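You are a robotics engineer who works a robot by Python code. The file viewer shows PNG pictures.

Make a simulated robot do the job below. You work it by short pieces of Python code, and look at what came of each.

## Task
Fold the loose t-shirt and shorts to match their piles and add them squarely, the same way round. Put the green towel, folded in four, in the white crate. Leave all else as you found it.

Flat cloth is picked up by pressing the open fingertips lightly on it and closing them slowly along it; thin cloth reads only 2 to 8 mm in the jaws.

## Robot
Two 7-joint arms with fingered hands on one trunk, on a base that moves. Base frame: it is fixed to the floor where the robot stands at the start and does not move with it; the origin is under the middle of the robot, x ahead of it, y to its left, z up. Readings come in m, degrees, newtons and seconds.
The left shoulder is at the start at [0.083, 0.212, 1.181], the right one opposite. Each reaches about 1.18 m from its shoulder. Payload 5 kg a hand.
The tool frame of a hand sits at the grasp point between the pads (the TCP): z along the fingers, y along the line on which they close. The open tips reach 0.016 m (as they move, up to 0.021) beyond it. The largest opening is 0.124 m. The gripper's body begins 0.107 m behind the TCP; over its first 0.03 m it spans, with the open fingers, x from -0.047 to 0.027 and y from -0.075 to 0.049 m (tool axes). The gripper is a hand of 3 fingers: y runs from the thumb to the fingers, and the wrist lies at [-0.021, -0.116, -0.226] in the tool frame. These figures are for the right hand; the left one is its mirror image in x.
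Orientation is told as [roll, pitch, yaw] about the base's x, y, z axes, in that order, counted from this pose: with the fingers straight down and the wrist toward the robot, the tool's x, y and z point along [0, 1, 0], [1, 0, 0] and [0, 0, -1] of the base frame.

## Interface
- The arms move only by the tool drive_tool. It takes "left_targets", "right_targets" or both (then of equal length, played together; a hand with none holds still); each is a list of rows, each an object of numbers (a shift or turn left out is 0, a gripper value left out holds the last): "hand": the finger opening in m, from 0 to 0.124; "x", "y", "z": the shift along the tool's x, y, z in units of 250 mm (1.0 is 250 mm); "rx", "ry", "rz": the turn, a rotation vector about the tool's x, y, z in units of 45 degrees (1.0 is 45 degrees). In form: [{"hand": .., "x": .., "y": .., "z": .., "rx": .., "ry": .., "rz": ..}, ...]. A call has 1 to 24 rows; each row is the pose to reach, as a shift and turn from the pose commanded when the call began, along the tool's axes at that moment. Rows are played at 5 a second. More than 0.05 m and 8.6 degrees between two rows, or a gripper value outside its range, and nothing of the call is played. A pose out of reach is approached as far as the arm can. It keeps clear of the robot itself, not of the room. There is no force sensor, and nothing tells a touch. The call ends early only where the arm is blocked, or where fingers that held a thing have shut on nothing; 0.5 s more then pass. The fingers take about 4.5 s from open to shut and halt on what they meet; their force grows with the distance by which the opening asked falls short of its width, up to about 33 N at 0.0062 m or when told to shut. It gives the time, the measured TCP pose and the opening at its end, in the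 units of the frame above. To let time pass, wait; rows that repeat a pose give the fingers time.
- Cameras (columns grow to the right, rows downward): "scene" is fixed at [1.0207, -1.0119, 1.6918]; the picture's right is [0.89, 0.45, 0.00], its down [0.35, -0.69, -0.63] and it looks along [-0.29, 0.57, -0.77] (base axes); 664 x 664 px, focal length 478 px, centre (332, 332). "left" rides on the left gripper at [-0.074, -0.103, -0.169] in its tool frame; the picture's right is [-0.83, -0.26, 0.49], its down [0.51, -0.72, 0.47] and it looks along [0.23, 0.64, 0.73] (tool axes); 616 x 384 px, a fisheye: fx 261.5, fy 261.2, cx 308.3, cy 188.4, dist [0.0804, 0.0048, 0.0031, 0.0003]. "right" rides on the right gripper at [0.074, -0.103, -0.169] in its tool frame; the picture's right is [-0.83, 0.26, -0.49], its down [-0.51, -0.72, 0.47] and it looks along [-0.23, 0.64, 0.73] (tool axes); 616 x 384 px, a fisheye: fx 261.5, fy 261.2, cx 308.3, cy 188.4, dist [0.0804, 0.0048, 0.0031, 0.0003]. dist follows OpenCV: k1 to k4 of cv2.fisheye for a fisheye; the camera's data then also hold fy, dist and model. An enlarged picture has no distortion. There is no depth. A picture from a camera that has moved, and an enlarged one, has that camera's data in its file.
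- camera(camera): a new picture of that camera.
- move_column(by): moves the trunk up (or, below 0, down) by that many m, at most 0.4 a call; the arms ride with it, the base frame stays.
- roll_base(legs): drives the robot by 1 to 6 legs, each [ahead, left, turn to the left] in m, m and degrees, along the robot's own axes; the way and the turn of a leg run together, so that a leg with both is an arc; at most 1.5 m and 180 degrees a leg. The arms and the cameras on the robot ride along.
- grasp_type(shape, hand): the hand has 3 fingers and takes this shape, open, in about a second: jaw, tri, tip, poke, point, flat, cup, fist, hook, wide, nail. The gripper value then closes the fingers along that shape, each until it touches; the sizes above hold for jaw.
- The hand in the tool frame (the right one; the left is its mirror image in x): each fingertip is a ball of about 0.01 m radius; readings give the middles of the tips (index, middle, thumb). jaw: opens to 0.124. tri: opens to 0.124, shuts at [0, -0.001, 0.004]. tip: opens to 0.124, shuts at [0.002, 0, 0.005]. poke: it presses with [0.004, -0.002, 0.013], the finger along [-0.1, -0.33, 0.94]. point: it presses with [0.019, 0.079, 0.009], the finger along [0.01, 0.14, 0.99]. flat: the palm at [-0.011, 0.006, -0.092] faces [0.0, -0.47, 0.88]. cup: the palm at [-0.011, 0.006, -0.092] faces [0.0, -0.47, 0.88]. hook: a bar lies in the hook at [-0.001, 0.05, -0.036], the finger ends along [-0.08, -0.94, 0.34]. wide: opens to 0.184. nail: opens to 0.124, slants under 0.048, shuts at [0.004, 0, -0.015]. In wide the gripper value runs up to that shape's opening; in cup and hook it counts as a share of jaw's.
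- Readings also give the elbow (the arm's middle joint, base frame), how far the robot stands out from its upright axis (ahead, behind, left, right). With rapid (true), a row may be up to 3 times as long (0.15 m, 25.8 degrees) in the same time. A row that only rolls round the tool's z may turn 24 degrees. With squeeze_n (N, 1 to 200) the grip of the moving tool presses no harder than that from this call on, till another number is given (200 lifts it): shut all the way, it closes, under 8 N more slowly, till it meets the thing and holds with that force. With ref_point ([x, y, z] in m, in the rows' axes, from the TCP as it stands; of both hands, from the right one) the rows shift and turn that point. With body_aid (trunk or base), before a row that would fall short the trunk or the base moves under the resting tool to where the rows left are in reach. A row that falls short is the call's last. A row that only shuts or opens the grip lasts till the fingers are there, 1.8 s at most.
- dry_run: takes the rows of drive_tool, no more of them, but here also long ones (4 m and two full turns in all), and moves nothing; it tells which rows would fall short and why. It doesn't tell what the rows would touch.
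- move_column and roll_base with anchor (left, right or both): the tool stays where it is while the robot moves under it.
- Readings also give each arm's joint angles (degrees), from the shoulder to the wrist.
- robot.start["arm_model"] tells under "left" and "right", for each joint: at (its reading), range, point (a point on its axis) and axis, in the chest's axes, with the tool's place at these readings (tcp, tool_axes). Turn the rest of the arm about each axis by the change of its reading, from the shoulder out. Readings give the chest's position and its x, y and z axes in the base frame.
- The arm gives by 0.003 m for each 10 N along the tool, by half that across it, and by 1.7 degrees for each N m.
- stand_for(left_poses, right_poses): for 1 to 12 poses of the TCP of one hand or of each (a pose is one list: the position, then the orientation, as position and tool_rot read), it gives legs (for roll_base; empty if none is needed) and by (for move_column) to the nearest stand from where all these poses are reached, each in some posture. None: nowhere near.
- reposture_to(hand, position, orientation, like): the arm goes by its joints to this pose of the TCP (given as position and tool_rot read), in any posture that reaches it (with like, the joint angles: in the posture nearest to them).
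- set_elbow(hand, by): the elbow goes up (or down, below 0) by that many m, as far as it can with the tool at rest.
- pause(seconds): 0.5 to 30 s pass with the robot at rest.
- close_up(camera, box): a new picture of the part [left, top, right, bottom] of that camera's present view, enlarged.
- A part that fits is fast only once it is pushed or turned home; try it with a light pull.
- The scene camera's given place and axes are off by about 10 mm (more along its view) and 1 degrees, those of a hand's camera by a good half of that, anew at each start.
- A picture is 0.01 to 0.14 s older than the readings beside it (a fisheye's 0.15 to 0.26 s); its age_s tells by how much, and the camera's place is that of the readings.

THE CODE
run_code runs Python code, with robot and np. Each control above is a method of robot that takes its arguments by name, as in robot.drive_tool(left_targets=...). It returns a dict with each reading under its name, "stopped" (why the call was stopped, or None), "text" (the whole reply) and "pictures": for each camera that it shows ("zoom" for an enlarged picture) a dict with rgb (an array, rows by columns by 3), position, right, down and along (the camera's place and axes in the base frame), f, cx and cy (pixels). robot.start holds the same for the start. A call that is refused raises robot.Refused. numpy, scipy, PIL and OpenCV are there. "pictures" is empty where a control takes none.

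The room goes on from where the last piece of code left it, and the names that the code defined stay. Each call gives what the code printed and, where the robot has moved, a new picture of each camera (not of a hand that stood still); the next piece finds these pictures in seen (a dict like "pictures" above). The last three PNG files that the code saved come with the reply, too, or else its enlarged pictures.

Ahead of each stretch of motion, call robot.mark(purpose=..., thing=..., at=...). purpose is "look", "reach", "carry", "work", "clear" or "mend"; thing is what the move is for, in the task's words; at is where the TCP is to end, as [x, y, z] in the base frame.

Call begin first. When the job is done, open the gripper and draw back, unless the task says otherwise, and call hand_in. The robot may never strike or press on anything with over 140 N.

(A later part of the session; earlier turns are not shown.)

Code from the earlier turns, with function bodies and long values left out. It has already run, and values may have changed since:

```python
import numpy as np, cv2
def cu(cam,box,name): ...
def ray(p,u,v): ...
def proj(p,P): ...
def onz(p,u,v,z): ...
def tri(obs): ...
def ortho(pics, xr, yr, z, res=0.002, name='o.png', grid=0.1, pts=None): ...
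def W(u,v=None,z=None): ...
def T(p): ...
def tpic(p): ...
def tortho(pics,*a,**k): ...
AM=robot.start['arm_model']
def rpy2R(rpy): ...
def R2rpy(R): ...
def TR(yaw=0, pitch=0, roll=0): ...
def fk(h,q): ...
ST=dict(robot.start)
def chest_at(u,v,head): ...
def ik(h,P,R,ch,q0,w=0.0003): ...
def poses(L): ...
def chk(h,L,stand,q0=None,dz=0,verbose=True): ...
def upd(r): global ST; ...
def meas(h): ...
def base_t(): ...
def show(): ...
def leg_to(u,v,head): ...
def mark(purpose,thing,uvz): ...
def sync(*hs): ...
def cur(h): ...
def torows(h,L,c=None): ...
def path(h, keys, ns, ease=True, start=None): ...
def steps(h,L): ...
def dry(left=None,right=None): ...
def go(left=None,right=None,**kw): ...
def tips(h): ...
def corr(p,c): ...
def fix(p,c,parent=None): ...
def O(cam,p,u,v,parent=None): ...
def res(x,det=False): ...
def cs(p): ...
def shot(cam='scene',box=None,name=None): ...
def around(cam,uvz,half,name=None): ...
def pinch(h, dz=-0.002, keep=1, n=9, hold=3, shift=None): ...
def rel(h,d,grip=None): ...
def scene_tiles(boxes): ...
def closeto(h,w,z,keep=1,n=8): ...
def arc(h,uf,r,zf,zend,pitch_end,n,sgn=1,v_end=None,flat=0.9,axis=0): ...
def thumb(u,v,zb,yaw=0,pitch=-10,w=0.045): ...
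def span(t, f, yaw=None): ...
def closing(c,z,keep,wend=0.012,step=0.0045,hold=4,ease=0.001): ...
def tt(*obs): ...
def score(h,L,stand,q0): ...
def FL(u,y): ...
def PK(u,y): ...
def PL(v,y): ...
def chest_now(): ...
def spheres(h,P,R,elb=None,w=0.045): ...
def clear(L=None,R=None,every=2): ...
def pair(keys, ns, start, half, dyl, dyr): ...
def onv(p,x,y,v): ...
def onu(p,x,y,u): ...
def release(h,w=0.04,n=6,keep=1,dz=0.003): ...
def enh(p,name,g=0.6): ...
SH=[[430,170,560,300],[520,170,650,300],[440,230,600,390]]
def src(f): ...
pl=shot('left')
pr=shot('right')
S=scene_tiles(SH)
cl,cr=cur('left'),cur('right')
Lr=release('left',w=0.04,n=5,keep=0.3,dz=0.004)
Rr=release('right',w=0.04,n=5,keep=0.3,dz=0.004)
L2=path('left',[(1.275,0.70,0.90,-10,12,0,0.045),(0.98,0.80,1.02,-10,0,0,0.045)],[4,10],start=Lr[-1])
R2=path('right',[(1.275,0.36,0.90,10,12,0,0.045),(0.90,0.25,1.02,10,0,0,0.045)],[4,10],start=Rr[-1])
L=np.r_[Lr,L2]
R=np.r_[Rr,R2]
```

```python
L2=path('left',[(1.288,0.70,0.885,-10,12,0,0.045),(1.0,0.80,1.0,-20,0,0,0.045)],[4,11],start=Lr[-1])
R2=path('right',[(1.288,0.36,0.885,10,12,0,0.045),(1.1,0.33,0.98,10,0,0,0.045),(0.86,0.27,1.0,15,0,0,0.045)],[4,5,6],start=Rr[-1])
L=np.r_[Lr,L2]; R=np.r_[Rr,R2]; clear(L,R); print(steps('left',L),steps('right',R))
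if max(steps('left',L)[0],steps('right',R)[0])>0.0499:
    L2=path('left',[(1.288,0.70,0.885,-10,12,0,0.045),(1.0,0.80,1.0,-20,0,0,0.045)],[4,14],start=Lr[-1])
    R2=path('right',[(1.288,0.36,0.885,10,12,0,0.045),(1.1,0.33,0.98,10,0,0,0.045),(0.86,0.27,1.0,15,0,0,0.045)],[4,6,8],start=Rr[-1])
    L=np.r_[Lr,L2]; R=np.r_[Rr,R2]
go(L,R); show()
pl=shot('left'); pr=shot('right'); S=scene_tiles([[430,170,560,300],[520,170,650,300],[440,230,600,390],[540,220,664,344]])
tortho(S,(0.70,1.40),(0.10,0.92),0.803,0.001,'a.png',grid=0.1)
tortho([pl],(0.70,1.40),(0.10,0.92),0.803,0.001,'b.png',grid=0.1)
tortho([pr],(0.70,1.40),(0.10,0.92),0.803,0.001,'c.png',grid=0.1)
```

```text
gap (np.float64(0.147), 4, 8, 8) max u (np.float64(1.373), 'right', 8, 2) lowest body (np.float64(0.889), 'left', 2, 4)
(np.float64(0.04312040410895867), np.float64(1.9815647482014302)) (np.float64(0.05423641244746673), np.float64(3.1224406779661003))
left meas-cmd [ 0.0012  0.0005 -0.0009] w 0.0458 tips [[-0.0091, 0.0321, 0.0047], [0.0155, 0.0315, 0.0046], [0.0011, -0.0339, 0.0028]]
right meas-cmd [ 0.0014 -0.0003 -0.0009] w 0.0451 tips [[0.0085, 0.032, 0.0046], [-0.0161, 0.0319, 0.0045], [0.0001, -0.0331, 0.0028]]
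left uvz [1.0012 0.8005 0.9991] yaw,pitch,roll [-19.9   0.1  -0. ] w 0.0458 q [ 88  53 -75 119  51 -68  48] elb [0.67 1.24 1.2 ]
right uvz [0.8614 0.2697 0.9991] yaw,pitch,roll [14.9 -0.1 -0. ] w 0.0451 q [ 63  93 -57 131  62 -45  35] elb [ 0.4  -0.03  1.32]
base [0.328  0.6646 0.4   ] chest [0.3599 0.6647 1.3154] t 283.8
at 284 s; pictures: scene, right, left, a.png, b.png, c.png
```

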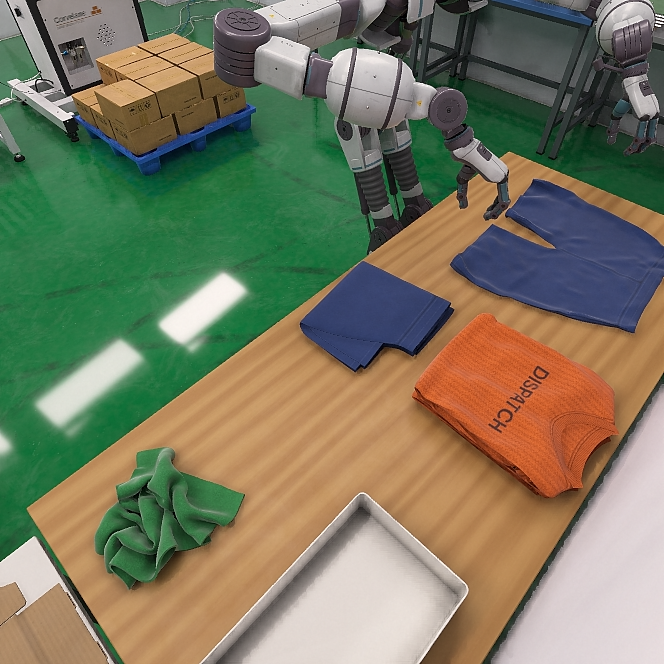

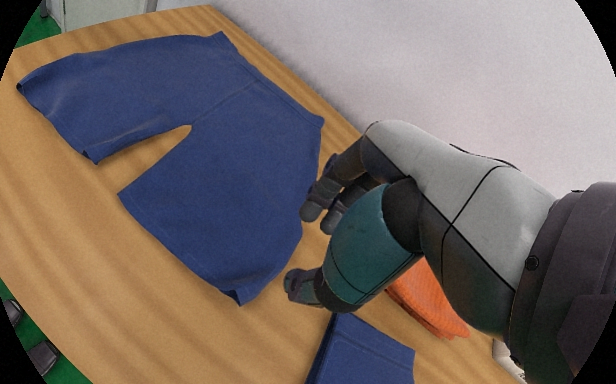

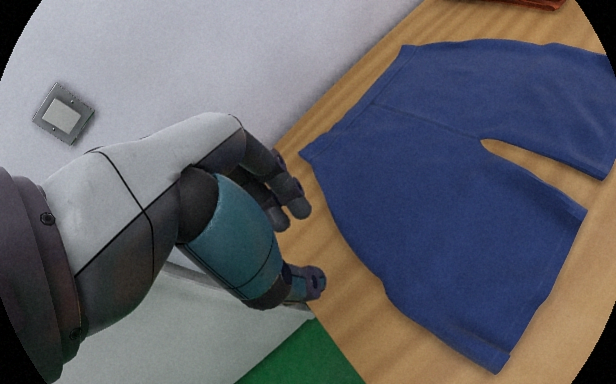

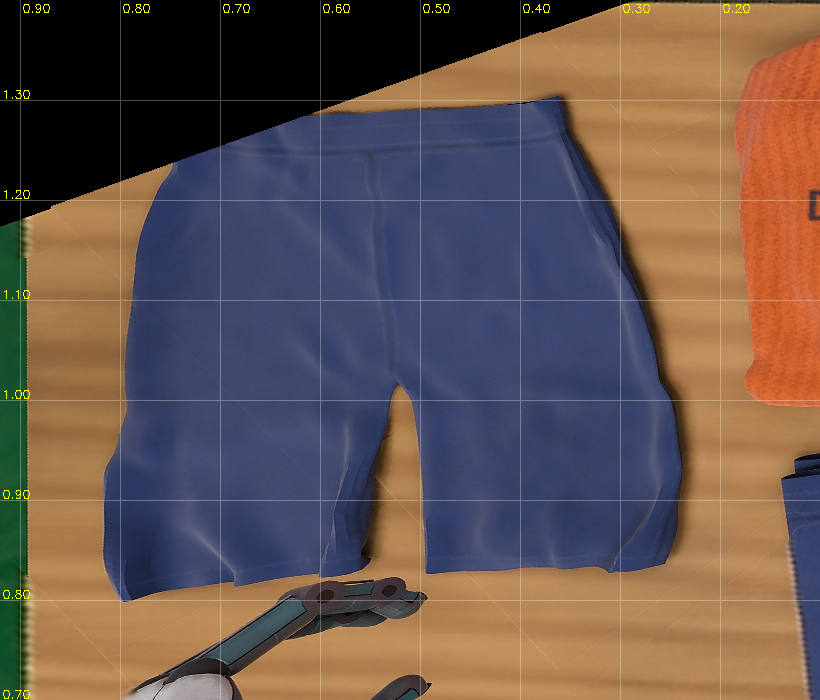

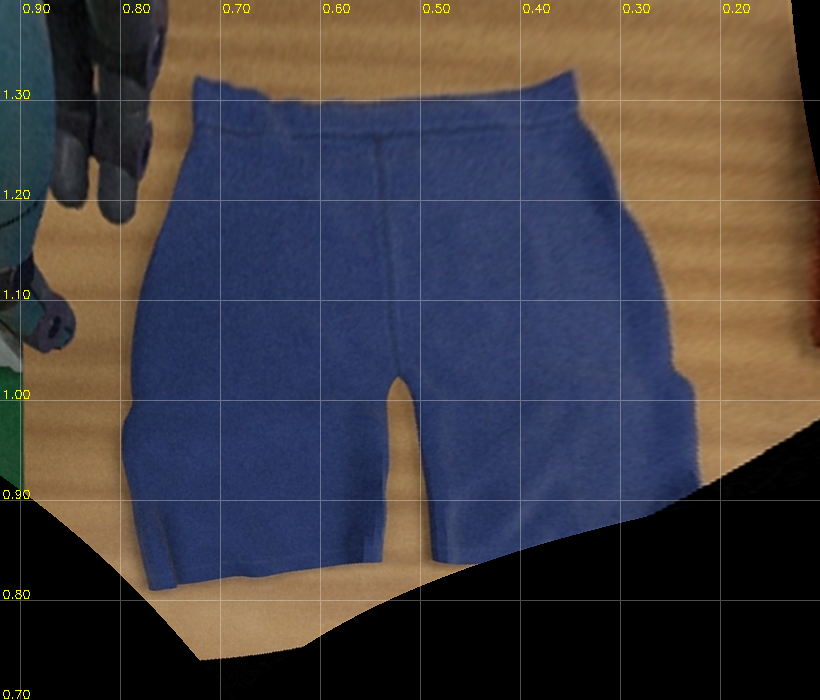

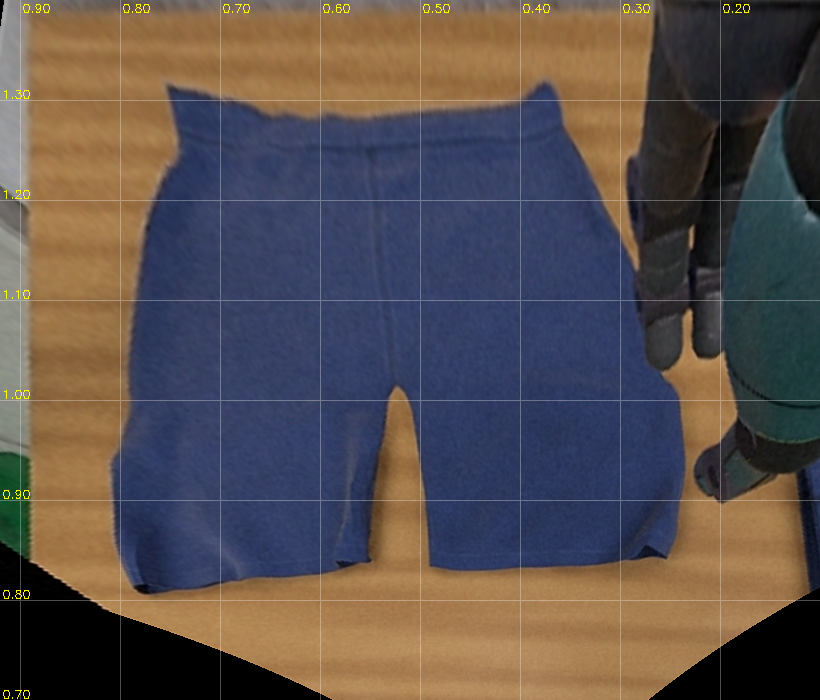

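```python
a=enh(around('right',(0.86,0.28,0.81),60),'a.png')
b=enh(around('right',(0.84,0.68,0.81),75),'b.png')
c=enh(around('left',(0.87,0.77,0.81),65),'c.png')
```

```text
at 284 s; pictures: a.png, b.png, c.png
```

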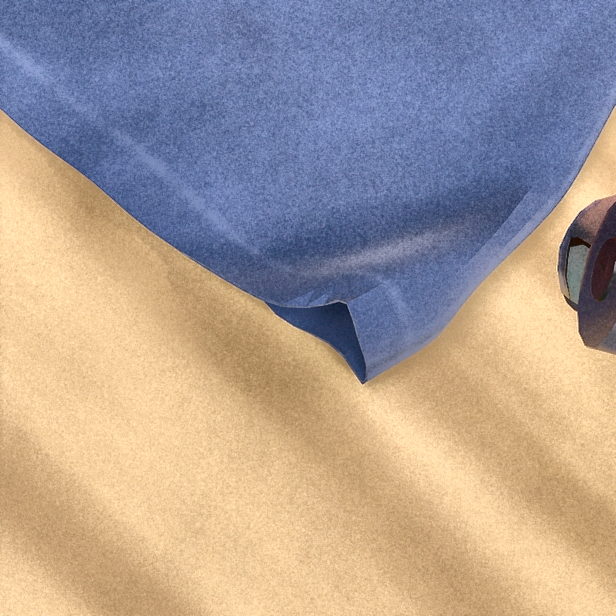

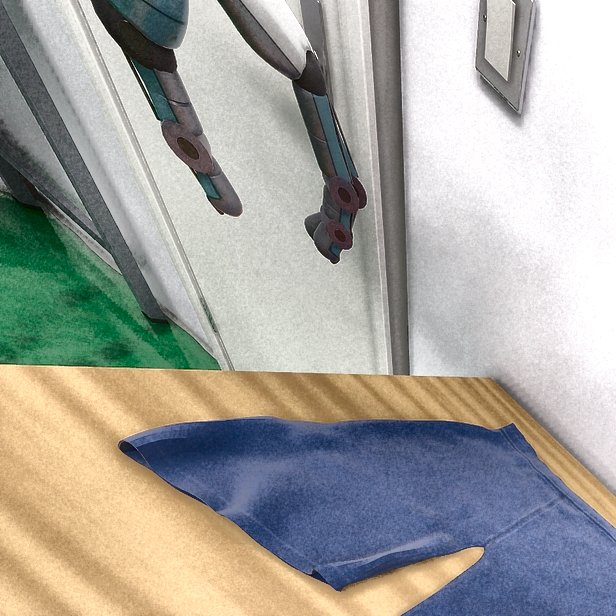

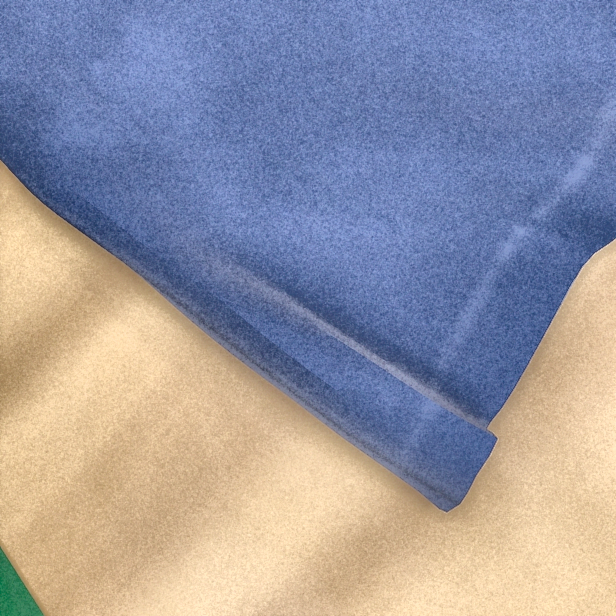

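```python
d=enh(around('left',(1.29,0.71,0.81),45),'a.png')
e=enh(around('scene',(0.88,0.68,0.81),50),'b.png')
f=enh(around('scene',(0.88,0.33,0.81),50),'c.png')
```

```text
at 284 s; pictures: a.png, b.png, c.png
```

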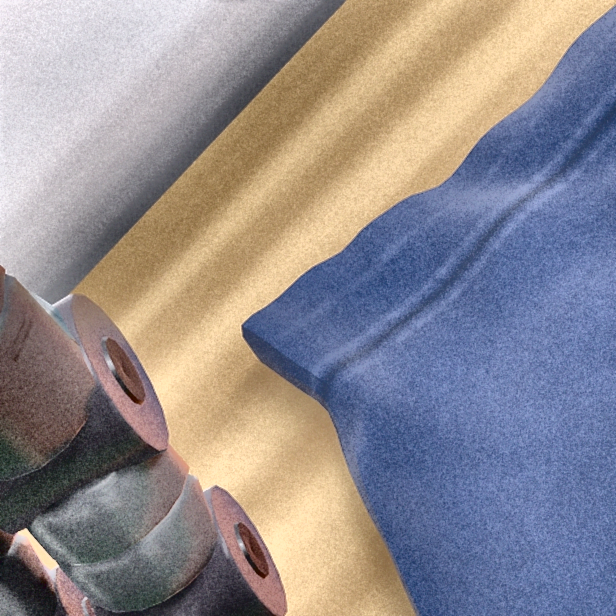

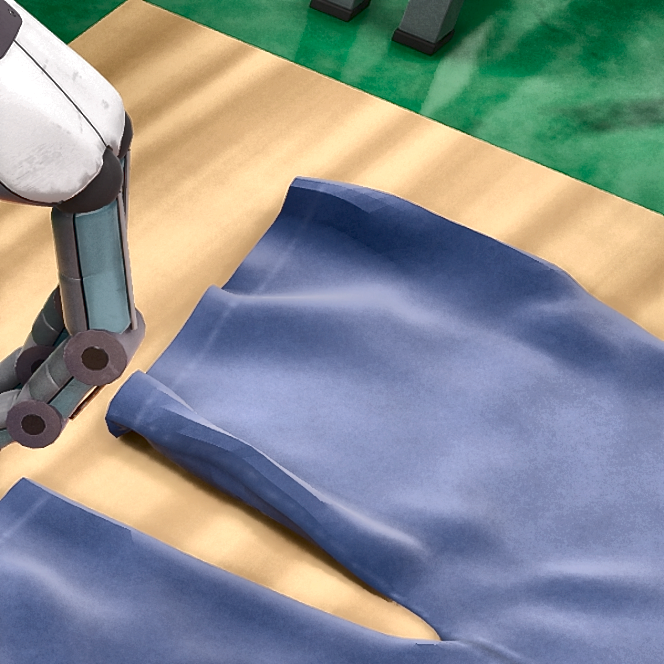

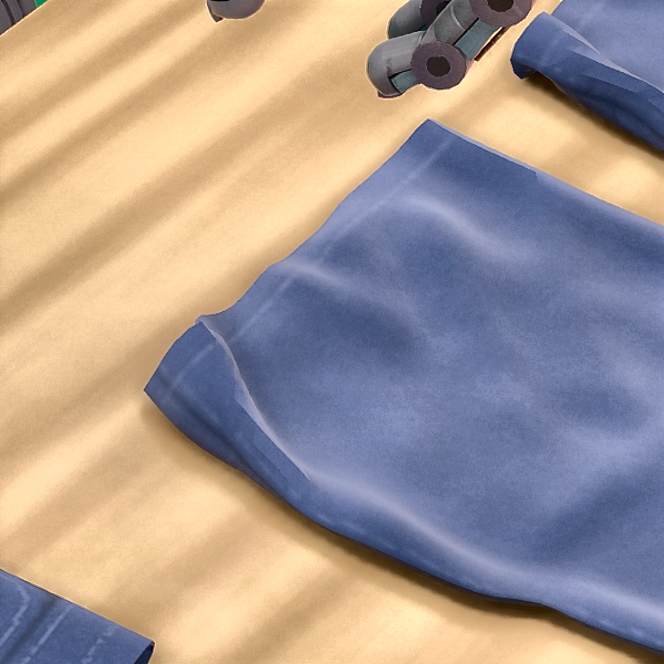

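```python
g=enh(around('right',(1.29,0.72,0.81),45),'a.png')
h_=enh(around('left',(1.30,0.36,0.81),45),'b.png')
i_=enh(around('scene',(1.28,0.36,0.81),40),'c.png')
print('L hem top', tt((b,120,441),(c,495,437),(e,297,178)))
print('L hem outer', tt((b,120,446),(c,448,510)))
print('R hem outer', tt((a,365,382),(f,145,389)))
print('R hem ridge', tt((a,343,300),(f,197,319)))
```

```text
L hem top (array([0.8131, 0.7473, 0.8321]), [0.0067, 0.005, 0.0024])
L hem outer (array([0.8091, 0.7704, 0.8093]), [0.0018, 0.0018])
R hem outer (array([0.84  , 0.2528, 0.8071]), [0.0011, 0.0011])
R hem ridge (array([0.8448, 0.2762, 0.8333]), [0.0022, 0.0022])
at 284 s; pictures: a.png, b.png, c.png
```

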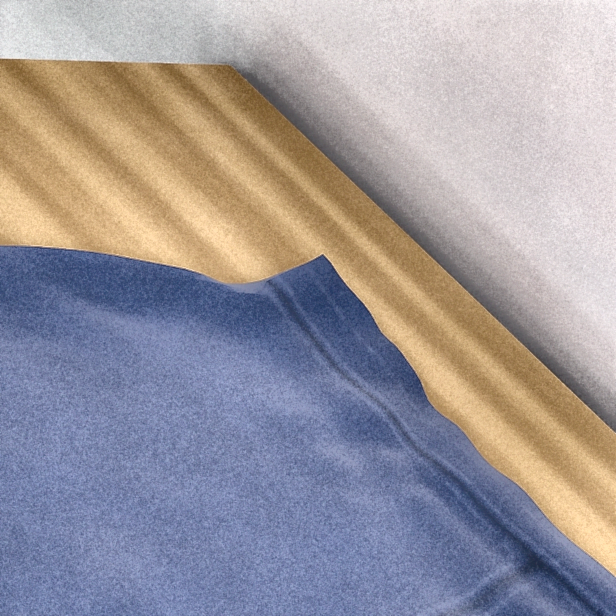

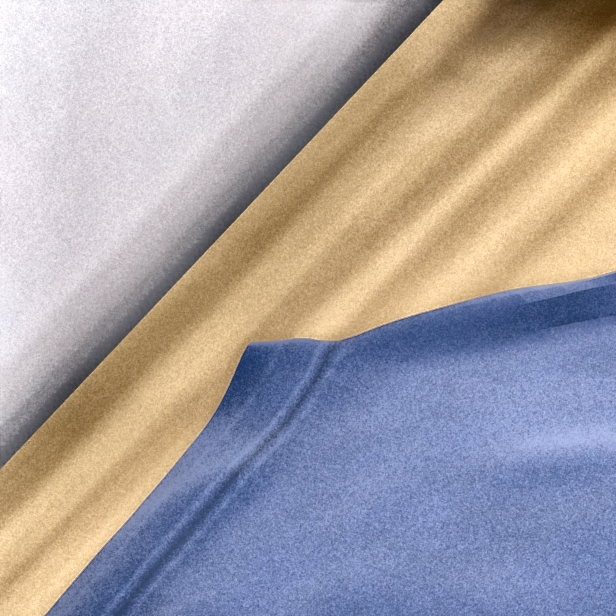

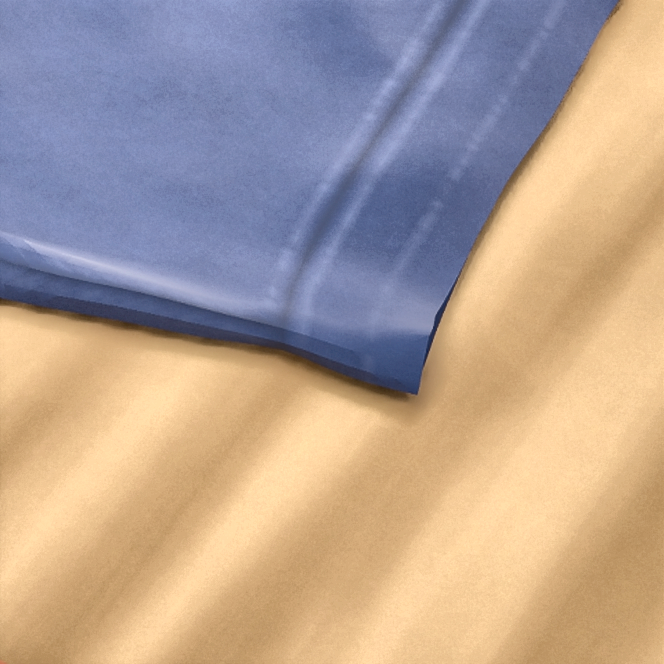

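```python
print('L waist', tt((d,245,325),(g,324,255)))
print('L band low', tt((d,320,392),(g,268,279)))
print('R waist top', tt((h_,248,345),(i_,433,335)))
print('R waist low', T(onz(i_,417,394,0.803)))
st=tuple(base_t()); print(st)
ql=ST['left_joint angles']; qr=ST['right_joint angles']
for stand in [(0.328,0.665,0.4)]:
    print(score('left',[(1.15,0.76,0.92,-50,0,0),(1.275,0.71,0.82,-80,-15,0),(1.28,0.55,0.98,-80,0,0),(1.29,0.37,0.83,-80,20,0)],stand,ql))
    print(score('right',[(0.86,0.3,0.85,50,-10,0),(0.86,0.5,0.9,70,0,0),(0.83,0.76,0.815,85,5,0),(0.85,0.5,1.05,85,-15,0),(0.86,0.23,0.83,85,-35,0)],stand,qr))
    chk('left',[(1.15,0.76,0.92,-50,0,0),(1.275,0.71,0.82,-80,-15,0),(1.28,0.55,0.98,-80,0,0),(1.29,0.37,0.83,-80,20,0)],stand,ql)
    chk('right',[(0.86,0.3,0.85,50,-10,0),(0.86,0.5,0.9,70,0,0),(0.83,0.76,0.815,85,5,0),(0.85,0.5,1.05,85,-15,0),(0.86,0.23,0.83,85,-35,0)],stand,qr)
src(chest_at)
```

```text
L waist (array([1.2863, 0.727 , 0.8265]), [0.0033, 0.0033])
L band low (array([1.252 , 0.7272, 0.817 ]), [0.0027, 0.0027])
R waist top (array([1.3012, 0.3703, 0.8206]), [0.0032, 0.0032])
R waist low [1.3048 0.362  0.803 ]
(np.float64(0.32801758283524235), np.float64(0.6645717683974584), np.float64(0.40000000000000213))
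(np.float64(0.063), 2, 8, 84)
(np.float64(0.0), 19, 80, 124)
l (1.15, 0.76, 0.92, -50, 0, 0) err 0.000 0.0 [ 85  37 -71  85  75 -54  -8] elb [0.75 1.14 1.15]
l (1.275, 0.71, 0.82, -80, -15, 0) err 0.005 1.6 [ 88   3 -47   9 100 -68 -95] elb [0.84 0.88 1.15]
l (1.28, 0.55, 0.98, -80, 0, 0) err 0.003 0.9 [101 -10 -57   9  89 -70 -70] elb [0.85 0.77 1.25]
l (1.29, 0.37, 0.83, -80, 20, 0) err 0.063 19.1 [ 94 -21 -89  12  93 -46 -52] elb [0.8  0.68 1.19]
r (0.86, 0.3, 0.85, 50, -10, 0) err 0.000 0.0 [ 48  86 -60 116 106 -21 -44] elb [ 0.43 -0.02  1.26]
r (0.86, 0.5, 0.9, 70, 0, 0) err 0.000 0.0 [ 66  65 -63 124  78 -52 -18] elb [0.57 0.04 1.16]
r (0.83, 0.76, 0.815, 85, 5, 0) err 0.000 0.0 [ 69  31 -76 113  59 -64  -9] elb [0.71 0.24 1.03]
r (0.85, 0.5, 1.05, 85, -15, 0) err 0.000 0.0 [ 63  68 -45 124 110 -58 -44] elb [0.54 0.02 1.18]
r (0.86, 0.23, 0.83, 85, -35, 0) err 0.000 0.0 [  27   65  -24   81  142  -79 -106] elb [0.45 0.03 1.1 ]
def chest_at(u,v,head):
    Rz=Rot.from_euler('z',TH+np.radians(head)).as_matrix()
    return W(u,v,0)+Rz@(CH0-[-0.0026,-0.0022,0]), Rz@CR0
at 284 s; pictures: none, as the robot has not moved
```

```python
dzc=ST['chest position'][2]-chest_at(0,0,0)[0][2] if 'chest position' in ST else None
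print([k for k in ST.keys()]); print(chest_at(0.328,0.665,0.4)[0], chest_now()[0])
def score2(h,L,stand,q0,dz=0):
    ch=chest_at(*stand); ch=(ch[0]+[0,0,dz],ch[1]); q=np.array(q0,float); worst=0; m=999; rg=np.array(AM[h]['range']); els=[]
    for p in L:
        q,e,a,pts=ik(h,W(*p[:3]),TR(*p[3:6]),ch,q,w=0.001)
        worst=max(worst,e); m=min(m,np.min(np.minimum(q-rg[:,0],rg[:,1]-q))); els.append(q[3])
    return round(float(worst),3),int(m),int(min(els)),int(max(els))
for stand in [(0.36,0.5,0),(0.36,0.5,-15),(0.36,0.42,-15),(0.36,0.5,-25),(0.36,0.42,-25),(0.36,0.58,-25)]:
  for yl in (-75,-55):
    a_=score2('left',[(1.15,0.76,0.92,-40,0,0),(1.272,0.715,0.82,yl,-15,0),(1.28,0.55,0.98,yl,0,0),(1.285,0.38,0.83,yl,15,0)],stand,ql)
    b_=score2('right',[(0.86,0.3,0.85,50,-10,0),(0.86,0.5,0.9,70,0,0),(0.83,0.76,0.815,80,5,0),(0.85,0.5,1.05,80,-15,0),(0.86,0.23,0.83,80,-30,0)],stand,qr)
    print(stand,yl,a_,b_)
```

```text
['stopped', 'text', 'time_s', 'left_position', 'left_tool_rot', 'left_gripper_width', 'left_shape', 'left_fingertips', 'left_joint angles', 'left_elbow', 'right_position', 'right_tool_rot', 'right_gripper_width', 'right_shape', 'right_fingertips', 'right_joint angles', 'right_elbow', 'trunk travel left (down, up)', 'robot x, y, heading', 'stands out', 'chest position', 'chest axes', 'pictures', 'arm_model', "left joints allow a turn about the tool's z of", "right joints allow a turn about the tool's z of", 'stopped in row 1 (right hand)', 'stopped in row 20 (left hand)']
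[0.5416 0.5333 1.3151] [0.5367 0.5323 1.3154]
(0.36, 0.5, 0) -75 (0.01, 7, 9, 91) (0.0, 10, 105, 133)
(0.36, 0.5, 0) -55 (0.003, 10, 12, 91) (0.0, 10, 105, 133)
(0.36, 0.5, -15) -75 (0.0, 36, 38, 99) (0.0, 18, 97, 125)
(0.36, 0.5, -15) -55 (0.0, 41, 46, 99) (0.0, 18, 97, 125)
(0.36, 0.42, -15) -75 (0.0, 42, 44, 95) (0.0, 12, 88, 124)
(0.36, 0.42, -15) -55 (0.0, 45, 53, 95) (0.0, 12, 88, 124)
(0.36, 0.5, -25) -75 (0.0, 34, 52, 104) (0.0, 12, 92, 119)
(0.36, 0.5, -25) -55 (0.0, 38, 58, 104) (0.0, 12, 92, 119)
(0.36, 0.42, -25) -75 (0.0, 22, 52, 99) (0.0, 3, 83, 119)
(0.36, 0.42, -25) -55 (0.0, 21, 63, 99) (0.0, 3, 83, 119)
(0.36, 0.58, -25) -75 (0.0, 36, 43, 107) (0.0, 21, 87, 119)
(0.36, 0.58, -25) -55 (0.0, 36, 50, 107) (0.0, 21, 87, 119)
at 284 s; pictures: none, as the robot has not moved
```

```python
print(ST['stands out'])
mark('work','shorts',(0.87,0.21,0.82))
R=path('right',[thumb(0.862,0.305,0.84,50),thumb(0.862,0.298,0.8025,50),thumb(0.868,0.258,0.8025,50),thumb(0.869,0.245,0.8065,50),thumb(0.872,0.195,0.8065,50),thumb(0.872,0.20,0.87,55)],[7,4,4,2,4,4])
print(steps('right',R)); go(None,R)
S=scene_tiles([[430,170,560,300],[520,170,650,300],[440,230,600,390]])
f=enh(around('scene',(0.88,0.33,0.81),50),'a.png')
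```

```text
[0.76, 0.26, 0.66, 0.77]
(np.float64(0.030143510764030348), np.float64(7.746643803627356))
right meas-cmd [0.0002 0.0004 0.0003] w 0.0441 tips [[0.0085, 0.032, 0.0046], [-0.0161, 0.0319, 0.0045], [0.0004, -0.0344, 0.0042]]
at 290 s; pictures: scene, right, a.png
```

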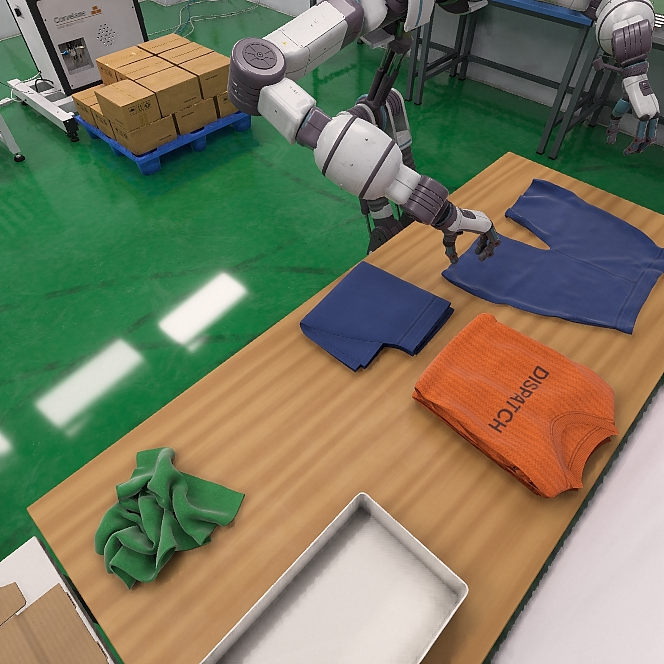

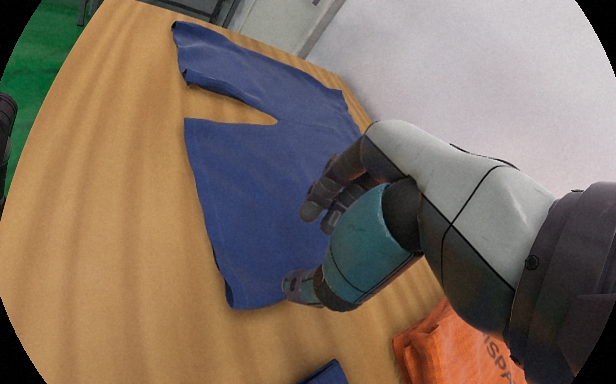

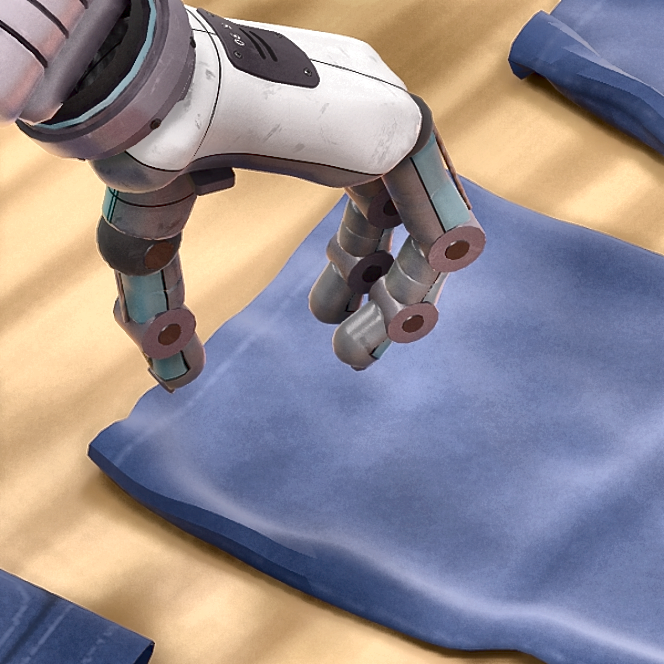

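```python
print('R hem', T(onz(f,90,455,0.808)))
mark('reach','shorts',(1.265,0.725,0.86))
upd(robot.roll_base(legs=[leg_to(0.355,0.50,-20)],anchor='both')); sync(); print(ST['stopped']); show()
L=path('left',[(1.15,0.77,0.95,-55,-2,0,0.045),(1.262,0.725,0.862,-85,-4,0,0.045)],[7,7])
R=path('right',[(0.85,0.50,0.91,70,-4,0,0.05),(0.838,0.762,0.866,88,2,0,0.05)],[7,7])
print(steps('left',L),steps('right',R)); clear(L,R); dry(L,R)
```

```text
R hem [0.846  0.2029 0.808 ]
None
left uvz [1.0015 0.7963 0.9993] yaw,pitch,roll [-20.2   0.1   0. ] w 0.0458 q [ 81 102 -77 128  61 -43  40] elb [0.59 1.14 1.35]
right uvz [0.8888 0.2228 0.8891] yaw,pitch,roll [ 54.5 -10.    0.2] w 0.0441 q [ 70  53 -68 113  85 -45 -28] elb [ 0.44 -0.14  1.12]
base [  0.3529   0.4994 -20.1   ] chest [0.3837 0.488  1.3147] t 293.9
(np.float64(0.03014752568568248), np.float64(6.621756878073594)) (np.float64(0.05325995831820683), np.float64(3.6029709041259887))
gap (np.float64(0.166), 13, 14, 5) max u (np.float64(1.331), 'left', 13, 7) lowest body (np.float64(0.898), 'left', 13, 4)
every row is in reach
left fingertips at the last pose, as now bent (base frame): [[1.402, 0.299, 0.859], [1.427, 0.294, 0.86], [1.425, 0.361, 0.857]]
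right fingertips at the last pose, as now bent (base frame): [[1.024, 0.52, 0.86], [1.048, 0.512, 0.86], [1.011, 0.455, 0.863]]
at 294 s; pictures: scene, right, left
```

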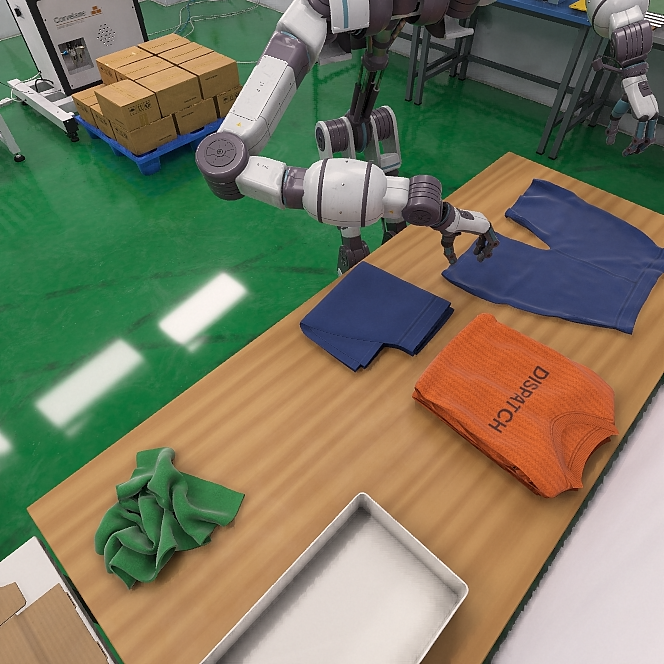

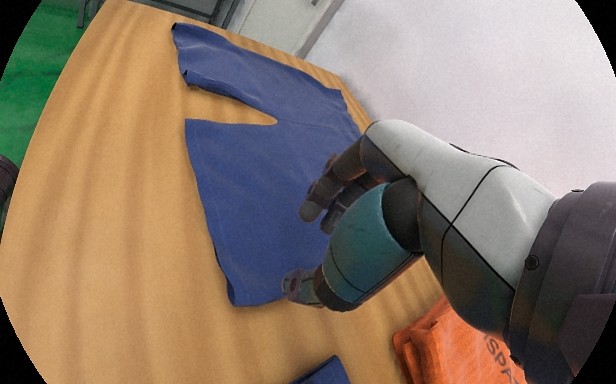

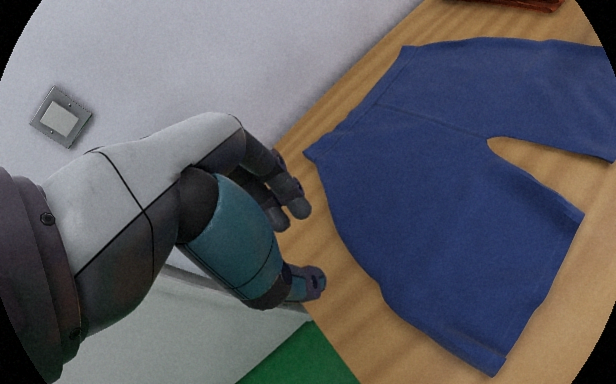

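```python
L=path('left',[(1.15,0.77,0.95,-55,-2,0,0.045),(1.262,0.725,0.862,-85,-4,0,0.045)],[8,8])
R=path('right',[(0.85,0.50,0.91,70,-4,0,0.05),(0.838,0.762,0.866,88,2,0,0.05)],[8,8])
go(L,R)
pl=shot('left'); pr=shot('right'); S=scene_tiles([[430,170,560,300],[520,170,650,300],[440,230,600,390]])
tortho([pl],(0.70,1.40),(0.10,0.92),0.806,0.001,'a.png',grid=0.1)
b=enh(around('left',(1.265,0.725,0.82),70),'b.png')
c=enh(around('right',(0.83,0.762,0.82),70),'c.png')
```

```text
left meas-cmd [-0.0001 -0.0002  0.0001] w 0.0458 tips [[-0.0091, 0.0321, 0.0047], [0.0146, 0.0325, 0.0033], [0.0011, -0.0339, 0.0028]]
right meas-cmd [-0.     -0.0005 -0.0002] w 0.0483 tips [[0.0093, 0.0343, 0.0049], [-0.0161, 0.0354, 0.0053], [-0.0006, -0.035, 0.004]]
at 298 s; pictures: scene, right, left, a.png, b.png, c.png
```

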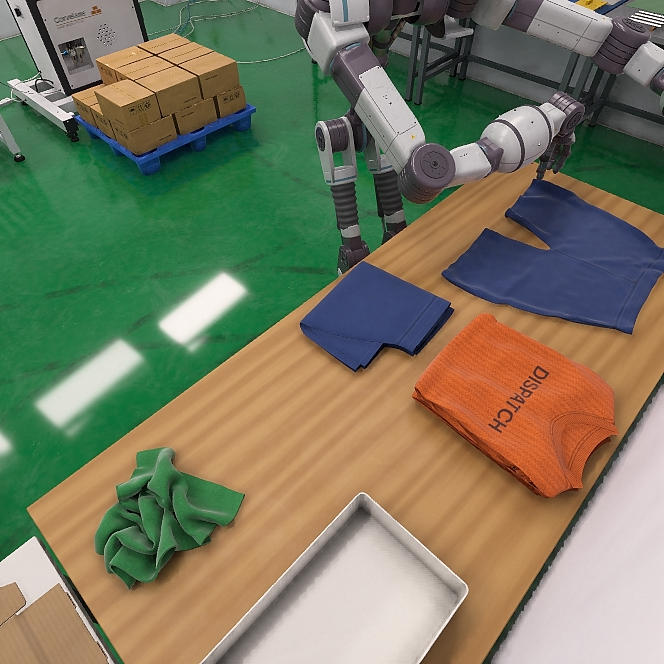

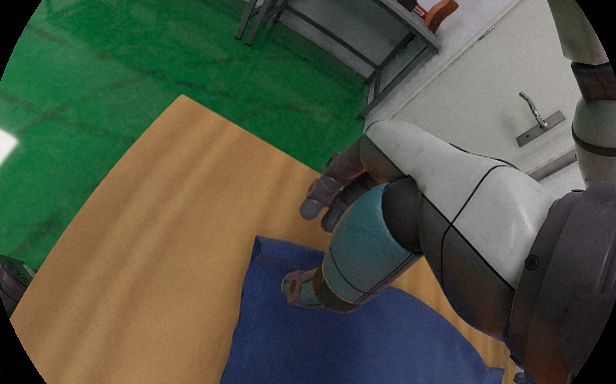

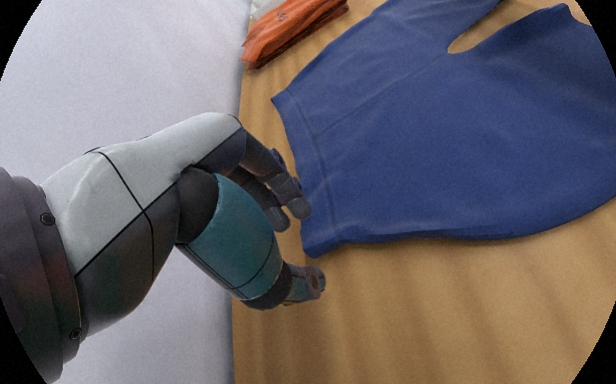

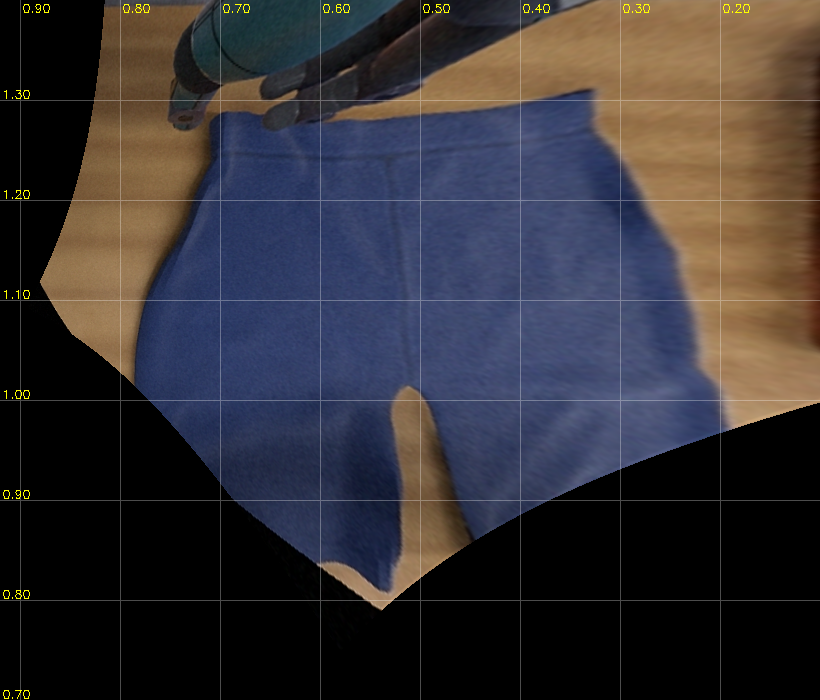

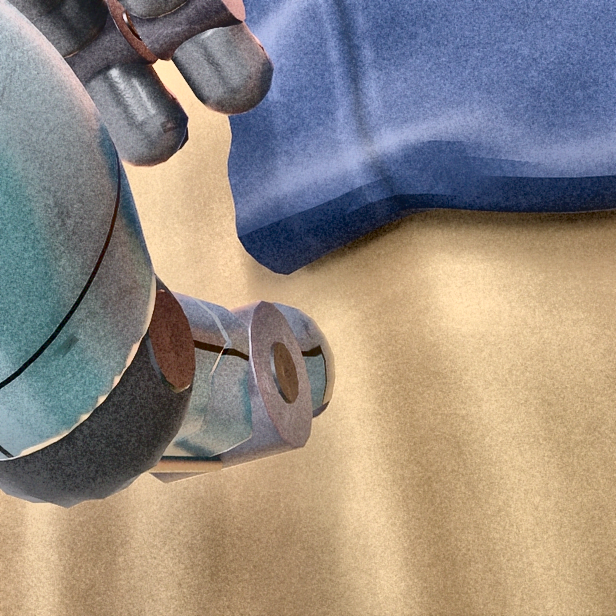

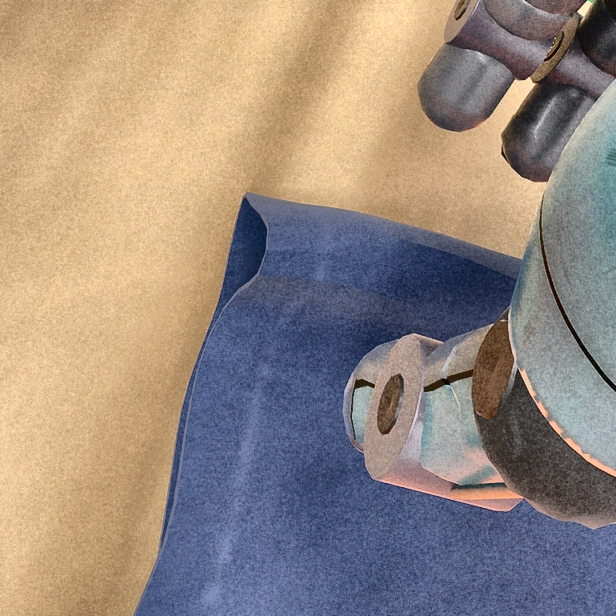

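```python
for z in (0.805,0.815,0.825): print(z,'Lw corner',T(onz(b,288,273,z)).round(3),'top',T(onz(b,240,240,z)).round(3),'band low',T(onz(b,400,212,z)).round(3),'hem',T(onz(c,245,194,z)).round(3),T(onz(c,264,265,z)).round(3),T(onz(c,400,220,z)).round(3))
print(tt((b,240,240),(g,324,255)))
```

```text
0.805 Lw corner [1.276 0.712 0.805] top [1.288 0.697 0.805] band low [1.243 0.709 0.805] hem [0.807 0.78  0.805] [0.818 0.765 0.805] [0.848 0.793 0.805]
0.815 Lw corner [1.271 0.717 0.815] top [1.283 0.703 0.815] band low [1.24  0.714 0.815] hem [0.805 0.775 0.815] [0.816 0.761 0.815] [0.845 0.788 0.815]
0.825 Lw corner [1.266 0.723 0.825] top [1.277 0.71  0.825] band low [1.236 0.72  0.825] hem [0.803 0.77  0.825] [0.814 0.757 0.825] [0.841 0.783 0.825]
(array([1.2713, 0.7163, 0.8338]), [0.0014, 0.0014])
at 298 s; pictures: none, as the robot has not moved
```

```python
mark('reach','shorts',(1.255,0.71,0.815))
cL=(1.256,0.712,0.8165,-85,-3,0,0.045); cR=(0.833,0.768,0.8155,88,2,0,0.05)
L=path('left',[cL],[5]); R=path('right',[cR],[5])
Lc=closing(cL,0.8135,0.6); Rc=closing(cR,0.8135,-0.2)
n=max(len(Lc),len(Rc)); pad=lambda A,n: np.r_[A,[A[-1]]*(n-len(A))] if len(A)<n else A
go(np.r_[L,pad(Lc,n)],np.r_[R,pad(Rc,n)],squeeze_n=12)
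mark('work','shorts',(1.28,0.39,0.83))
L=path('left',[rel('left',(0.002,-0.008,0.05))],[4]); R=path('right',[rel('right',(0.0,-0.004,0.06))],[4])
go(L,R)
b=enh(around('left',cur('left')[:3],70),'b.png')
c=enh(around('right',cur('right')[:3],70),'c.png')
```

```text
left meas-cmd [ 0.0001 -0.0009  0.0011] w 0.0 tips [[-0.0075, 0.0074, 0.0064], [0.0153, 0.0052, 0.0052], [0.0009, -0.0113, 0.0057]]
right meas-cmd [-0.0002  0.      0.0002] w 0.0086 tips [[0.0092, 0.0138, 0.0035], [-0.0155, 0.0122, 0.0038], [0.0017, -0.0076, 0.0027]]
left meas-cmd [-0.0004 -0.0001 -0.0006] w 0.0 tips [[-0.0075, 0.0074, 0.0064], [0.0156, 0.005, 0.0053], [0.0009, -0.0113, 0.0057]]
right meas-cmd [ 0.0001  0.0001 -0.0006] w 0.0053 tips [[0.008, 0.0113, 0.0033], [-0.0164, 0.0096, 0.0038], [-0.0003, -0.0086, 0.0021]]
at 305 s; pictures: scene, right, left, b.png, c.png
```

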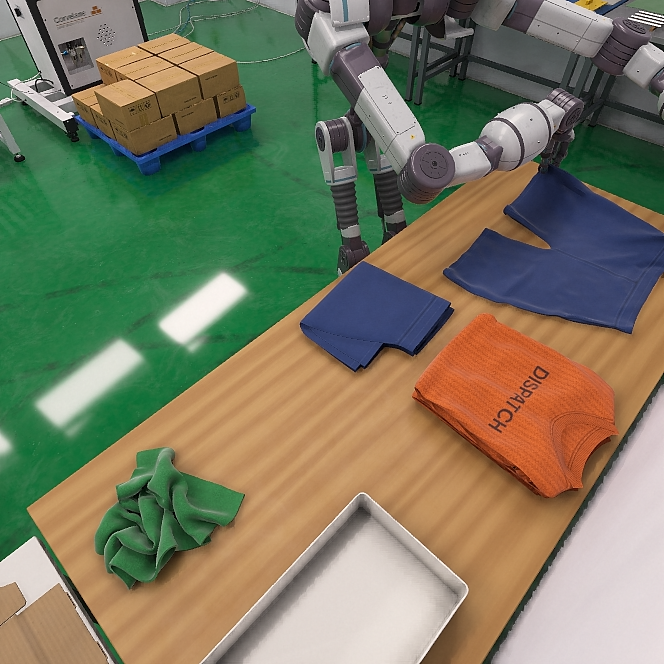

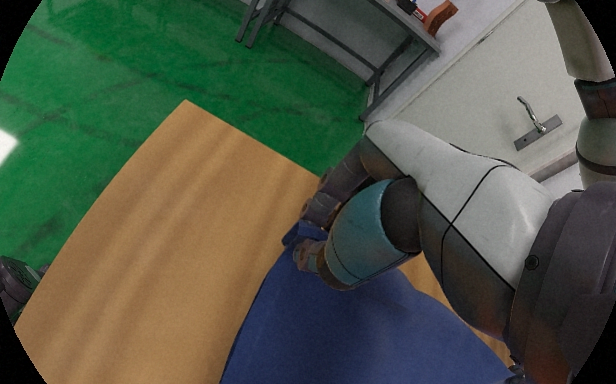

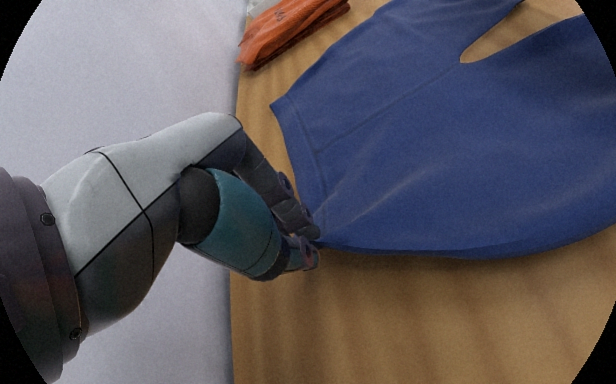

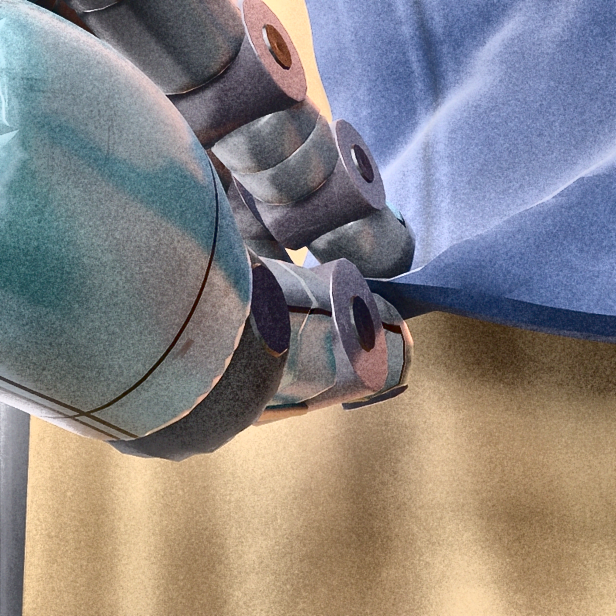

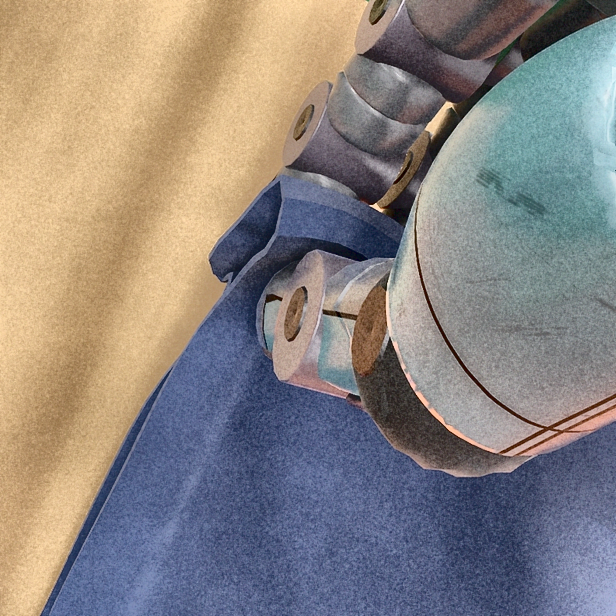

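```python
L=path('left',[(1.263,0.64,0.93,-85,0,0,0),(1.27,0.545,0.957,-85,4,0,0),(1.277,0.44,0.925,-85,12,0,0),(1.281,0.388,0.865,-85,20,0,0)],[4,4,5,4])
R=path('right',[(0.84,0.66,0.985,86,-4,0,0),(0.85,0.505,1.04,84,-12,0,0),(0.862,0.32,0.985,80,-24,0,0),(0.872,0.235,0.88,78,-32,0,0)],[4,4,5,4])
print(steps('left',L),steps('right',R)); clear(L,R); dry(L,R)
go(L,R)
S=scene_tiles([[430,170,560,300],[520,170,650,300],[440,230,600,390]])
f=enh(around('scene',(1.05,0.4,0.83),115),'a.png')
```

```text
(np.float64(0.02773390097904453), np.float64(2.638429752066115)) (np.float64(0.04907681064182394), np.float64(2.693527095468512))
gap (np.float64(0.16), 0, 14, 3) max u (np.float64(1.359), 'left', 16, 7) lowest body (np.float64(0.882), 'right', 16, 4)
every row is in reach
left fingertips at the last pose, as now bent (base frame): [[1.33, -0.002, 0.857], [1.353, -0.005, 0.859], [1.341, 0.014, 0.865]]
right fingertips at the last pose, as now bent (base frame): [[0.901, -0.013, 0.883], [0.921, -0.026, 0.883], [0.9, -0.032, 0.874]]
left meas-cmd [-0.0001 -0.      0.0002] w 0.0 tips [[-0.0075, 0.0074, 0.0064], [0.0156, 0.005, 0.0053], [0.0009, -0.0113, 0.0057]]
right meas-cmd [ 0.0006  0.0001 -0.0006] w 0.0032 tips [[0.008, 0.0113, 0.0033], [-0.0147, 0.0096, 0.0043], [0.0003, -0.007, 0.0021]]
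at 309 s; pictures: scene, right, left, a.png
```

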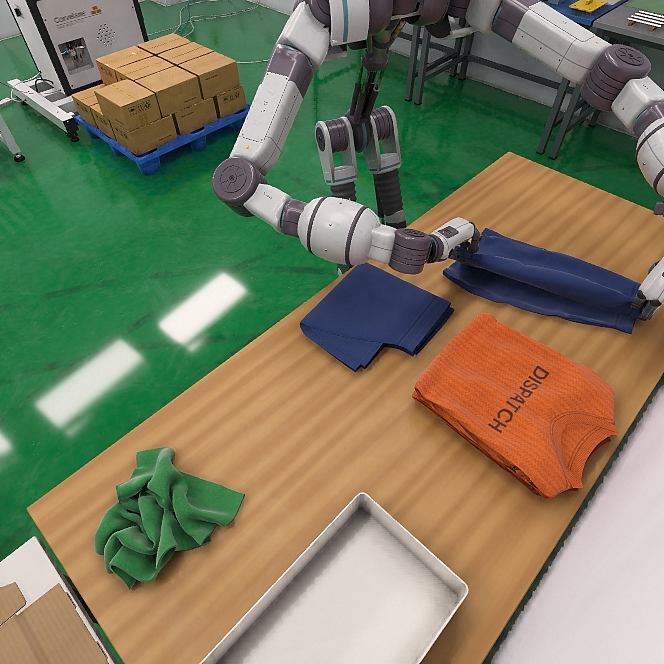

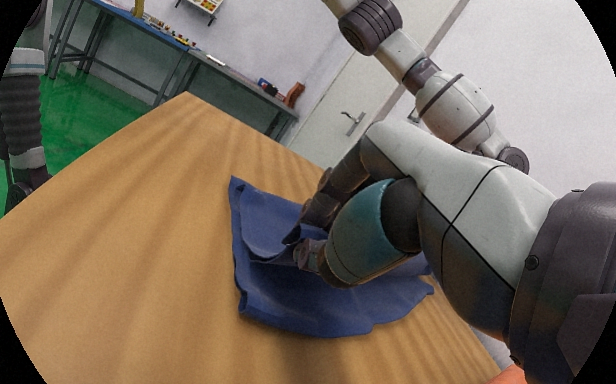

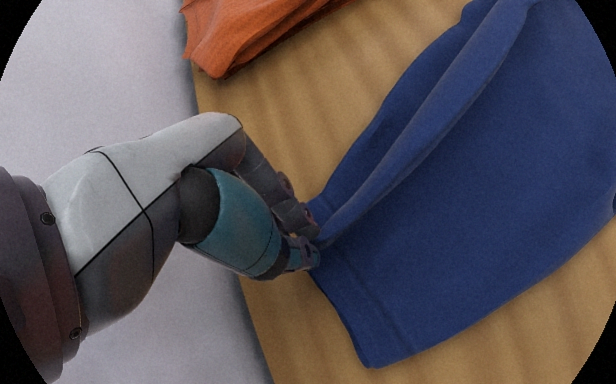

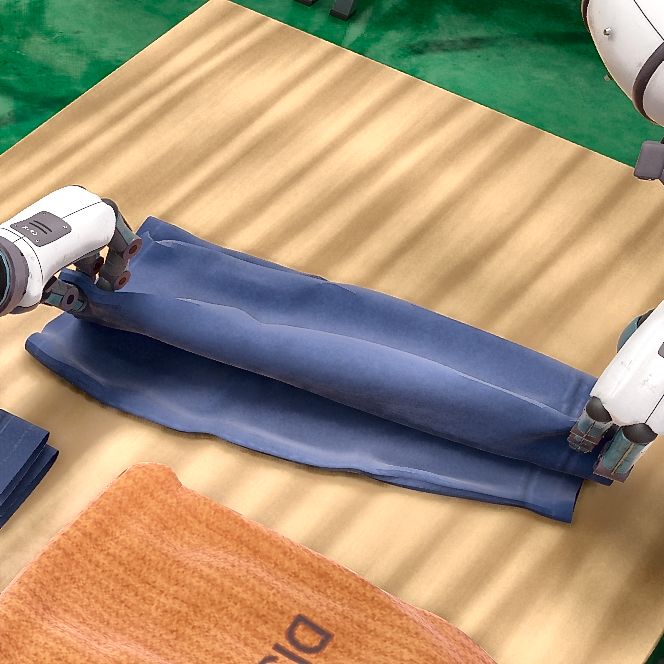

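```python
pl=shot('left'); pr=shot('right')
tortho(S,(0.75,1.40),(0.10,0.65),0.806,0.0008,'a.png',grid=0.05)
tortho([pl],(0.75,1.40),(0.10,0.65),0.806,0.0008,'b.png',grid=0.05)
c=enh(around('right',(0.86,0.3,0.83),110),'c.png')
```

```text
at 309 s; pictures: a.png, b.png, c.png
```

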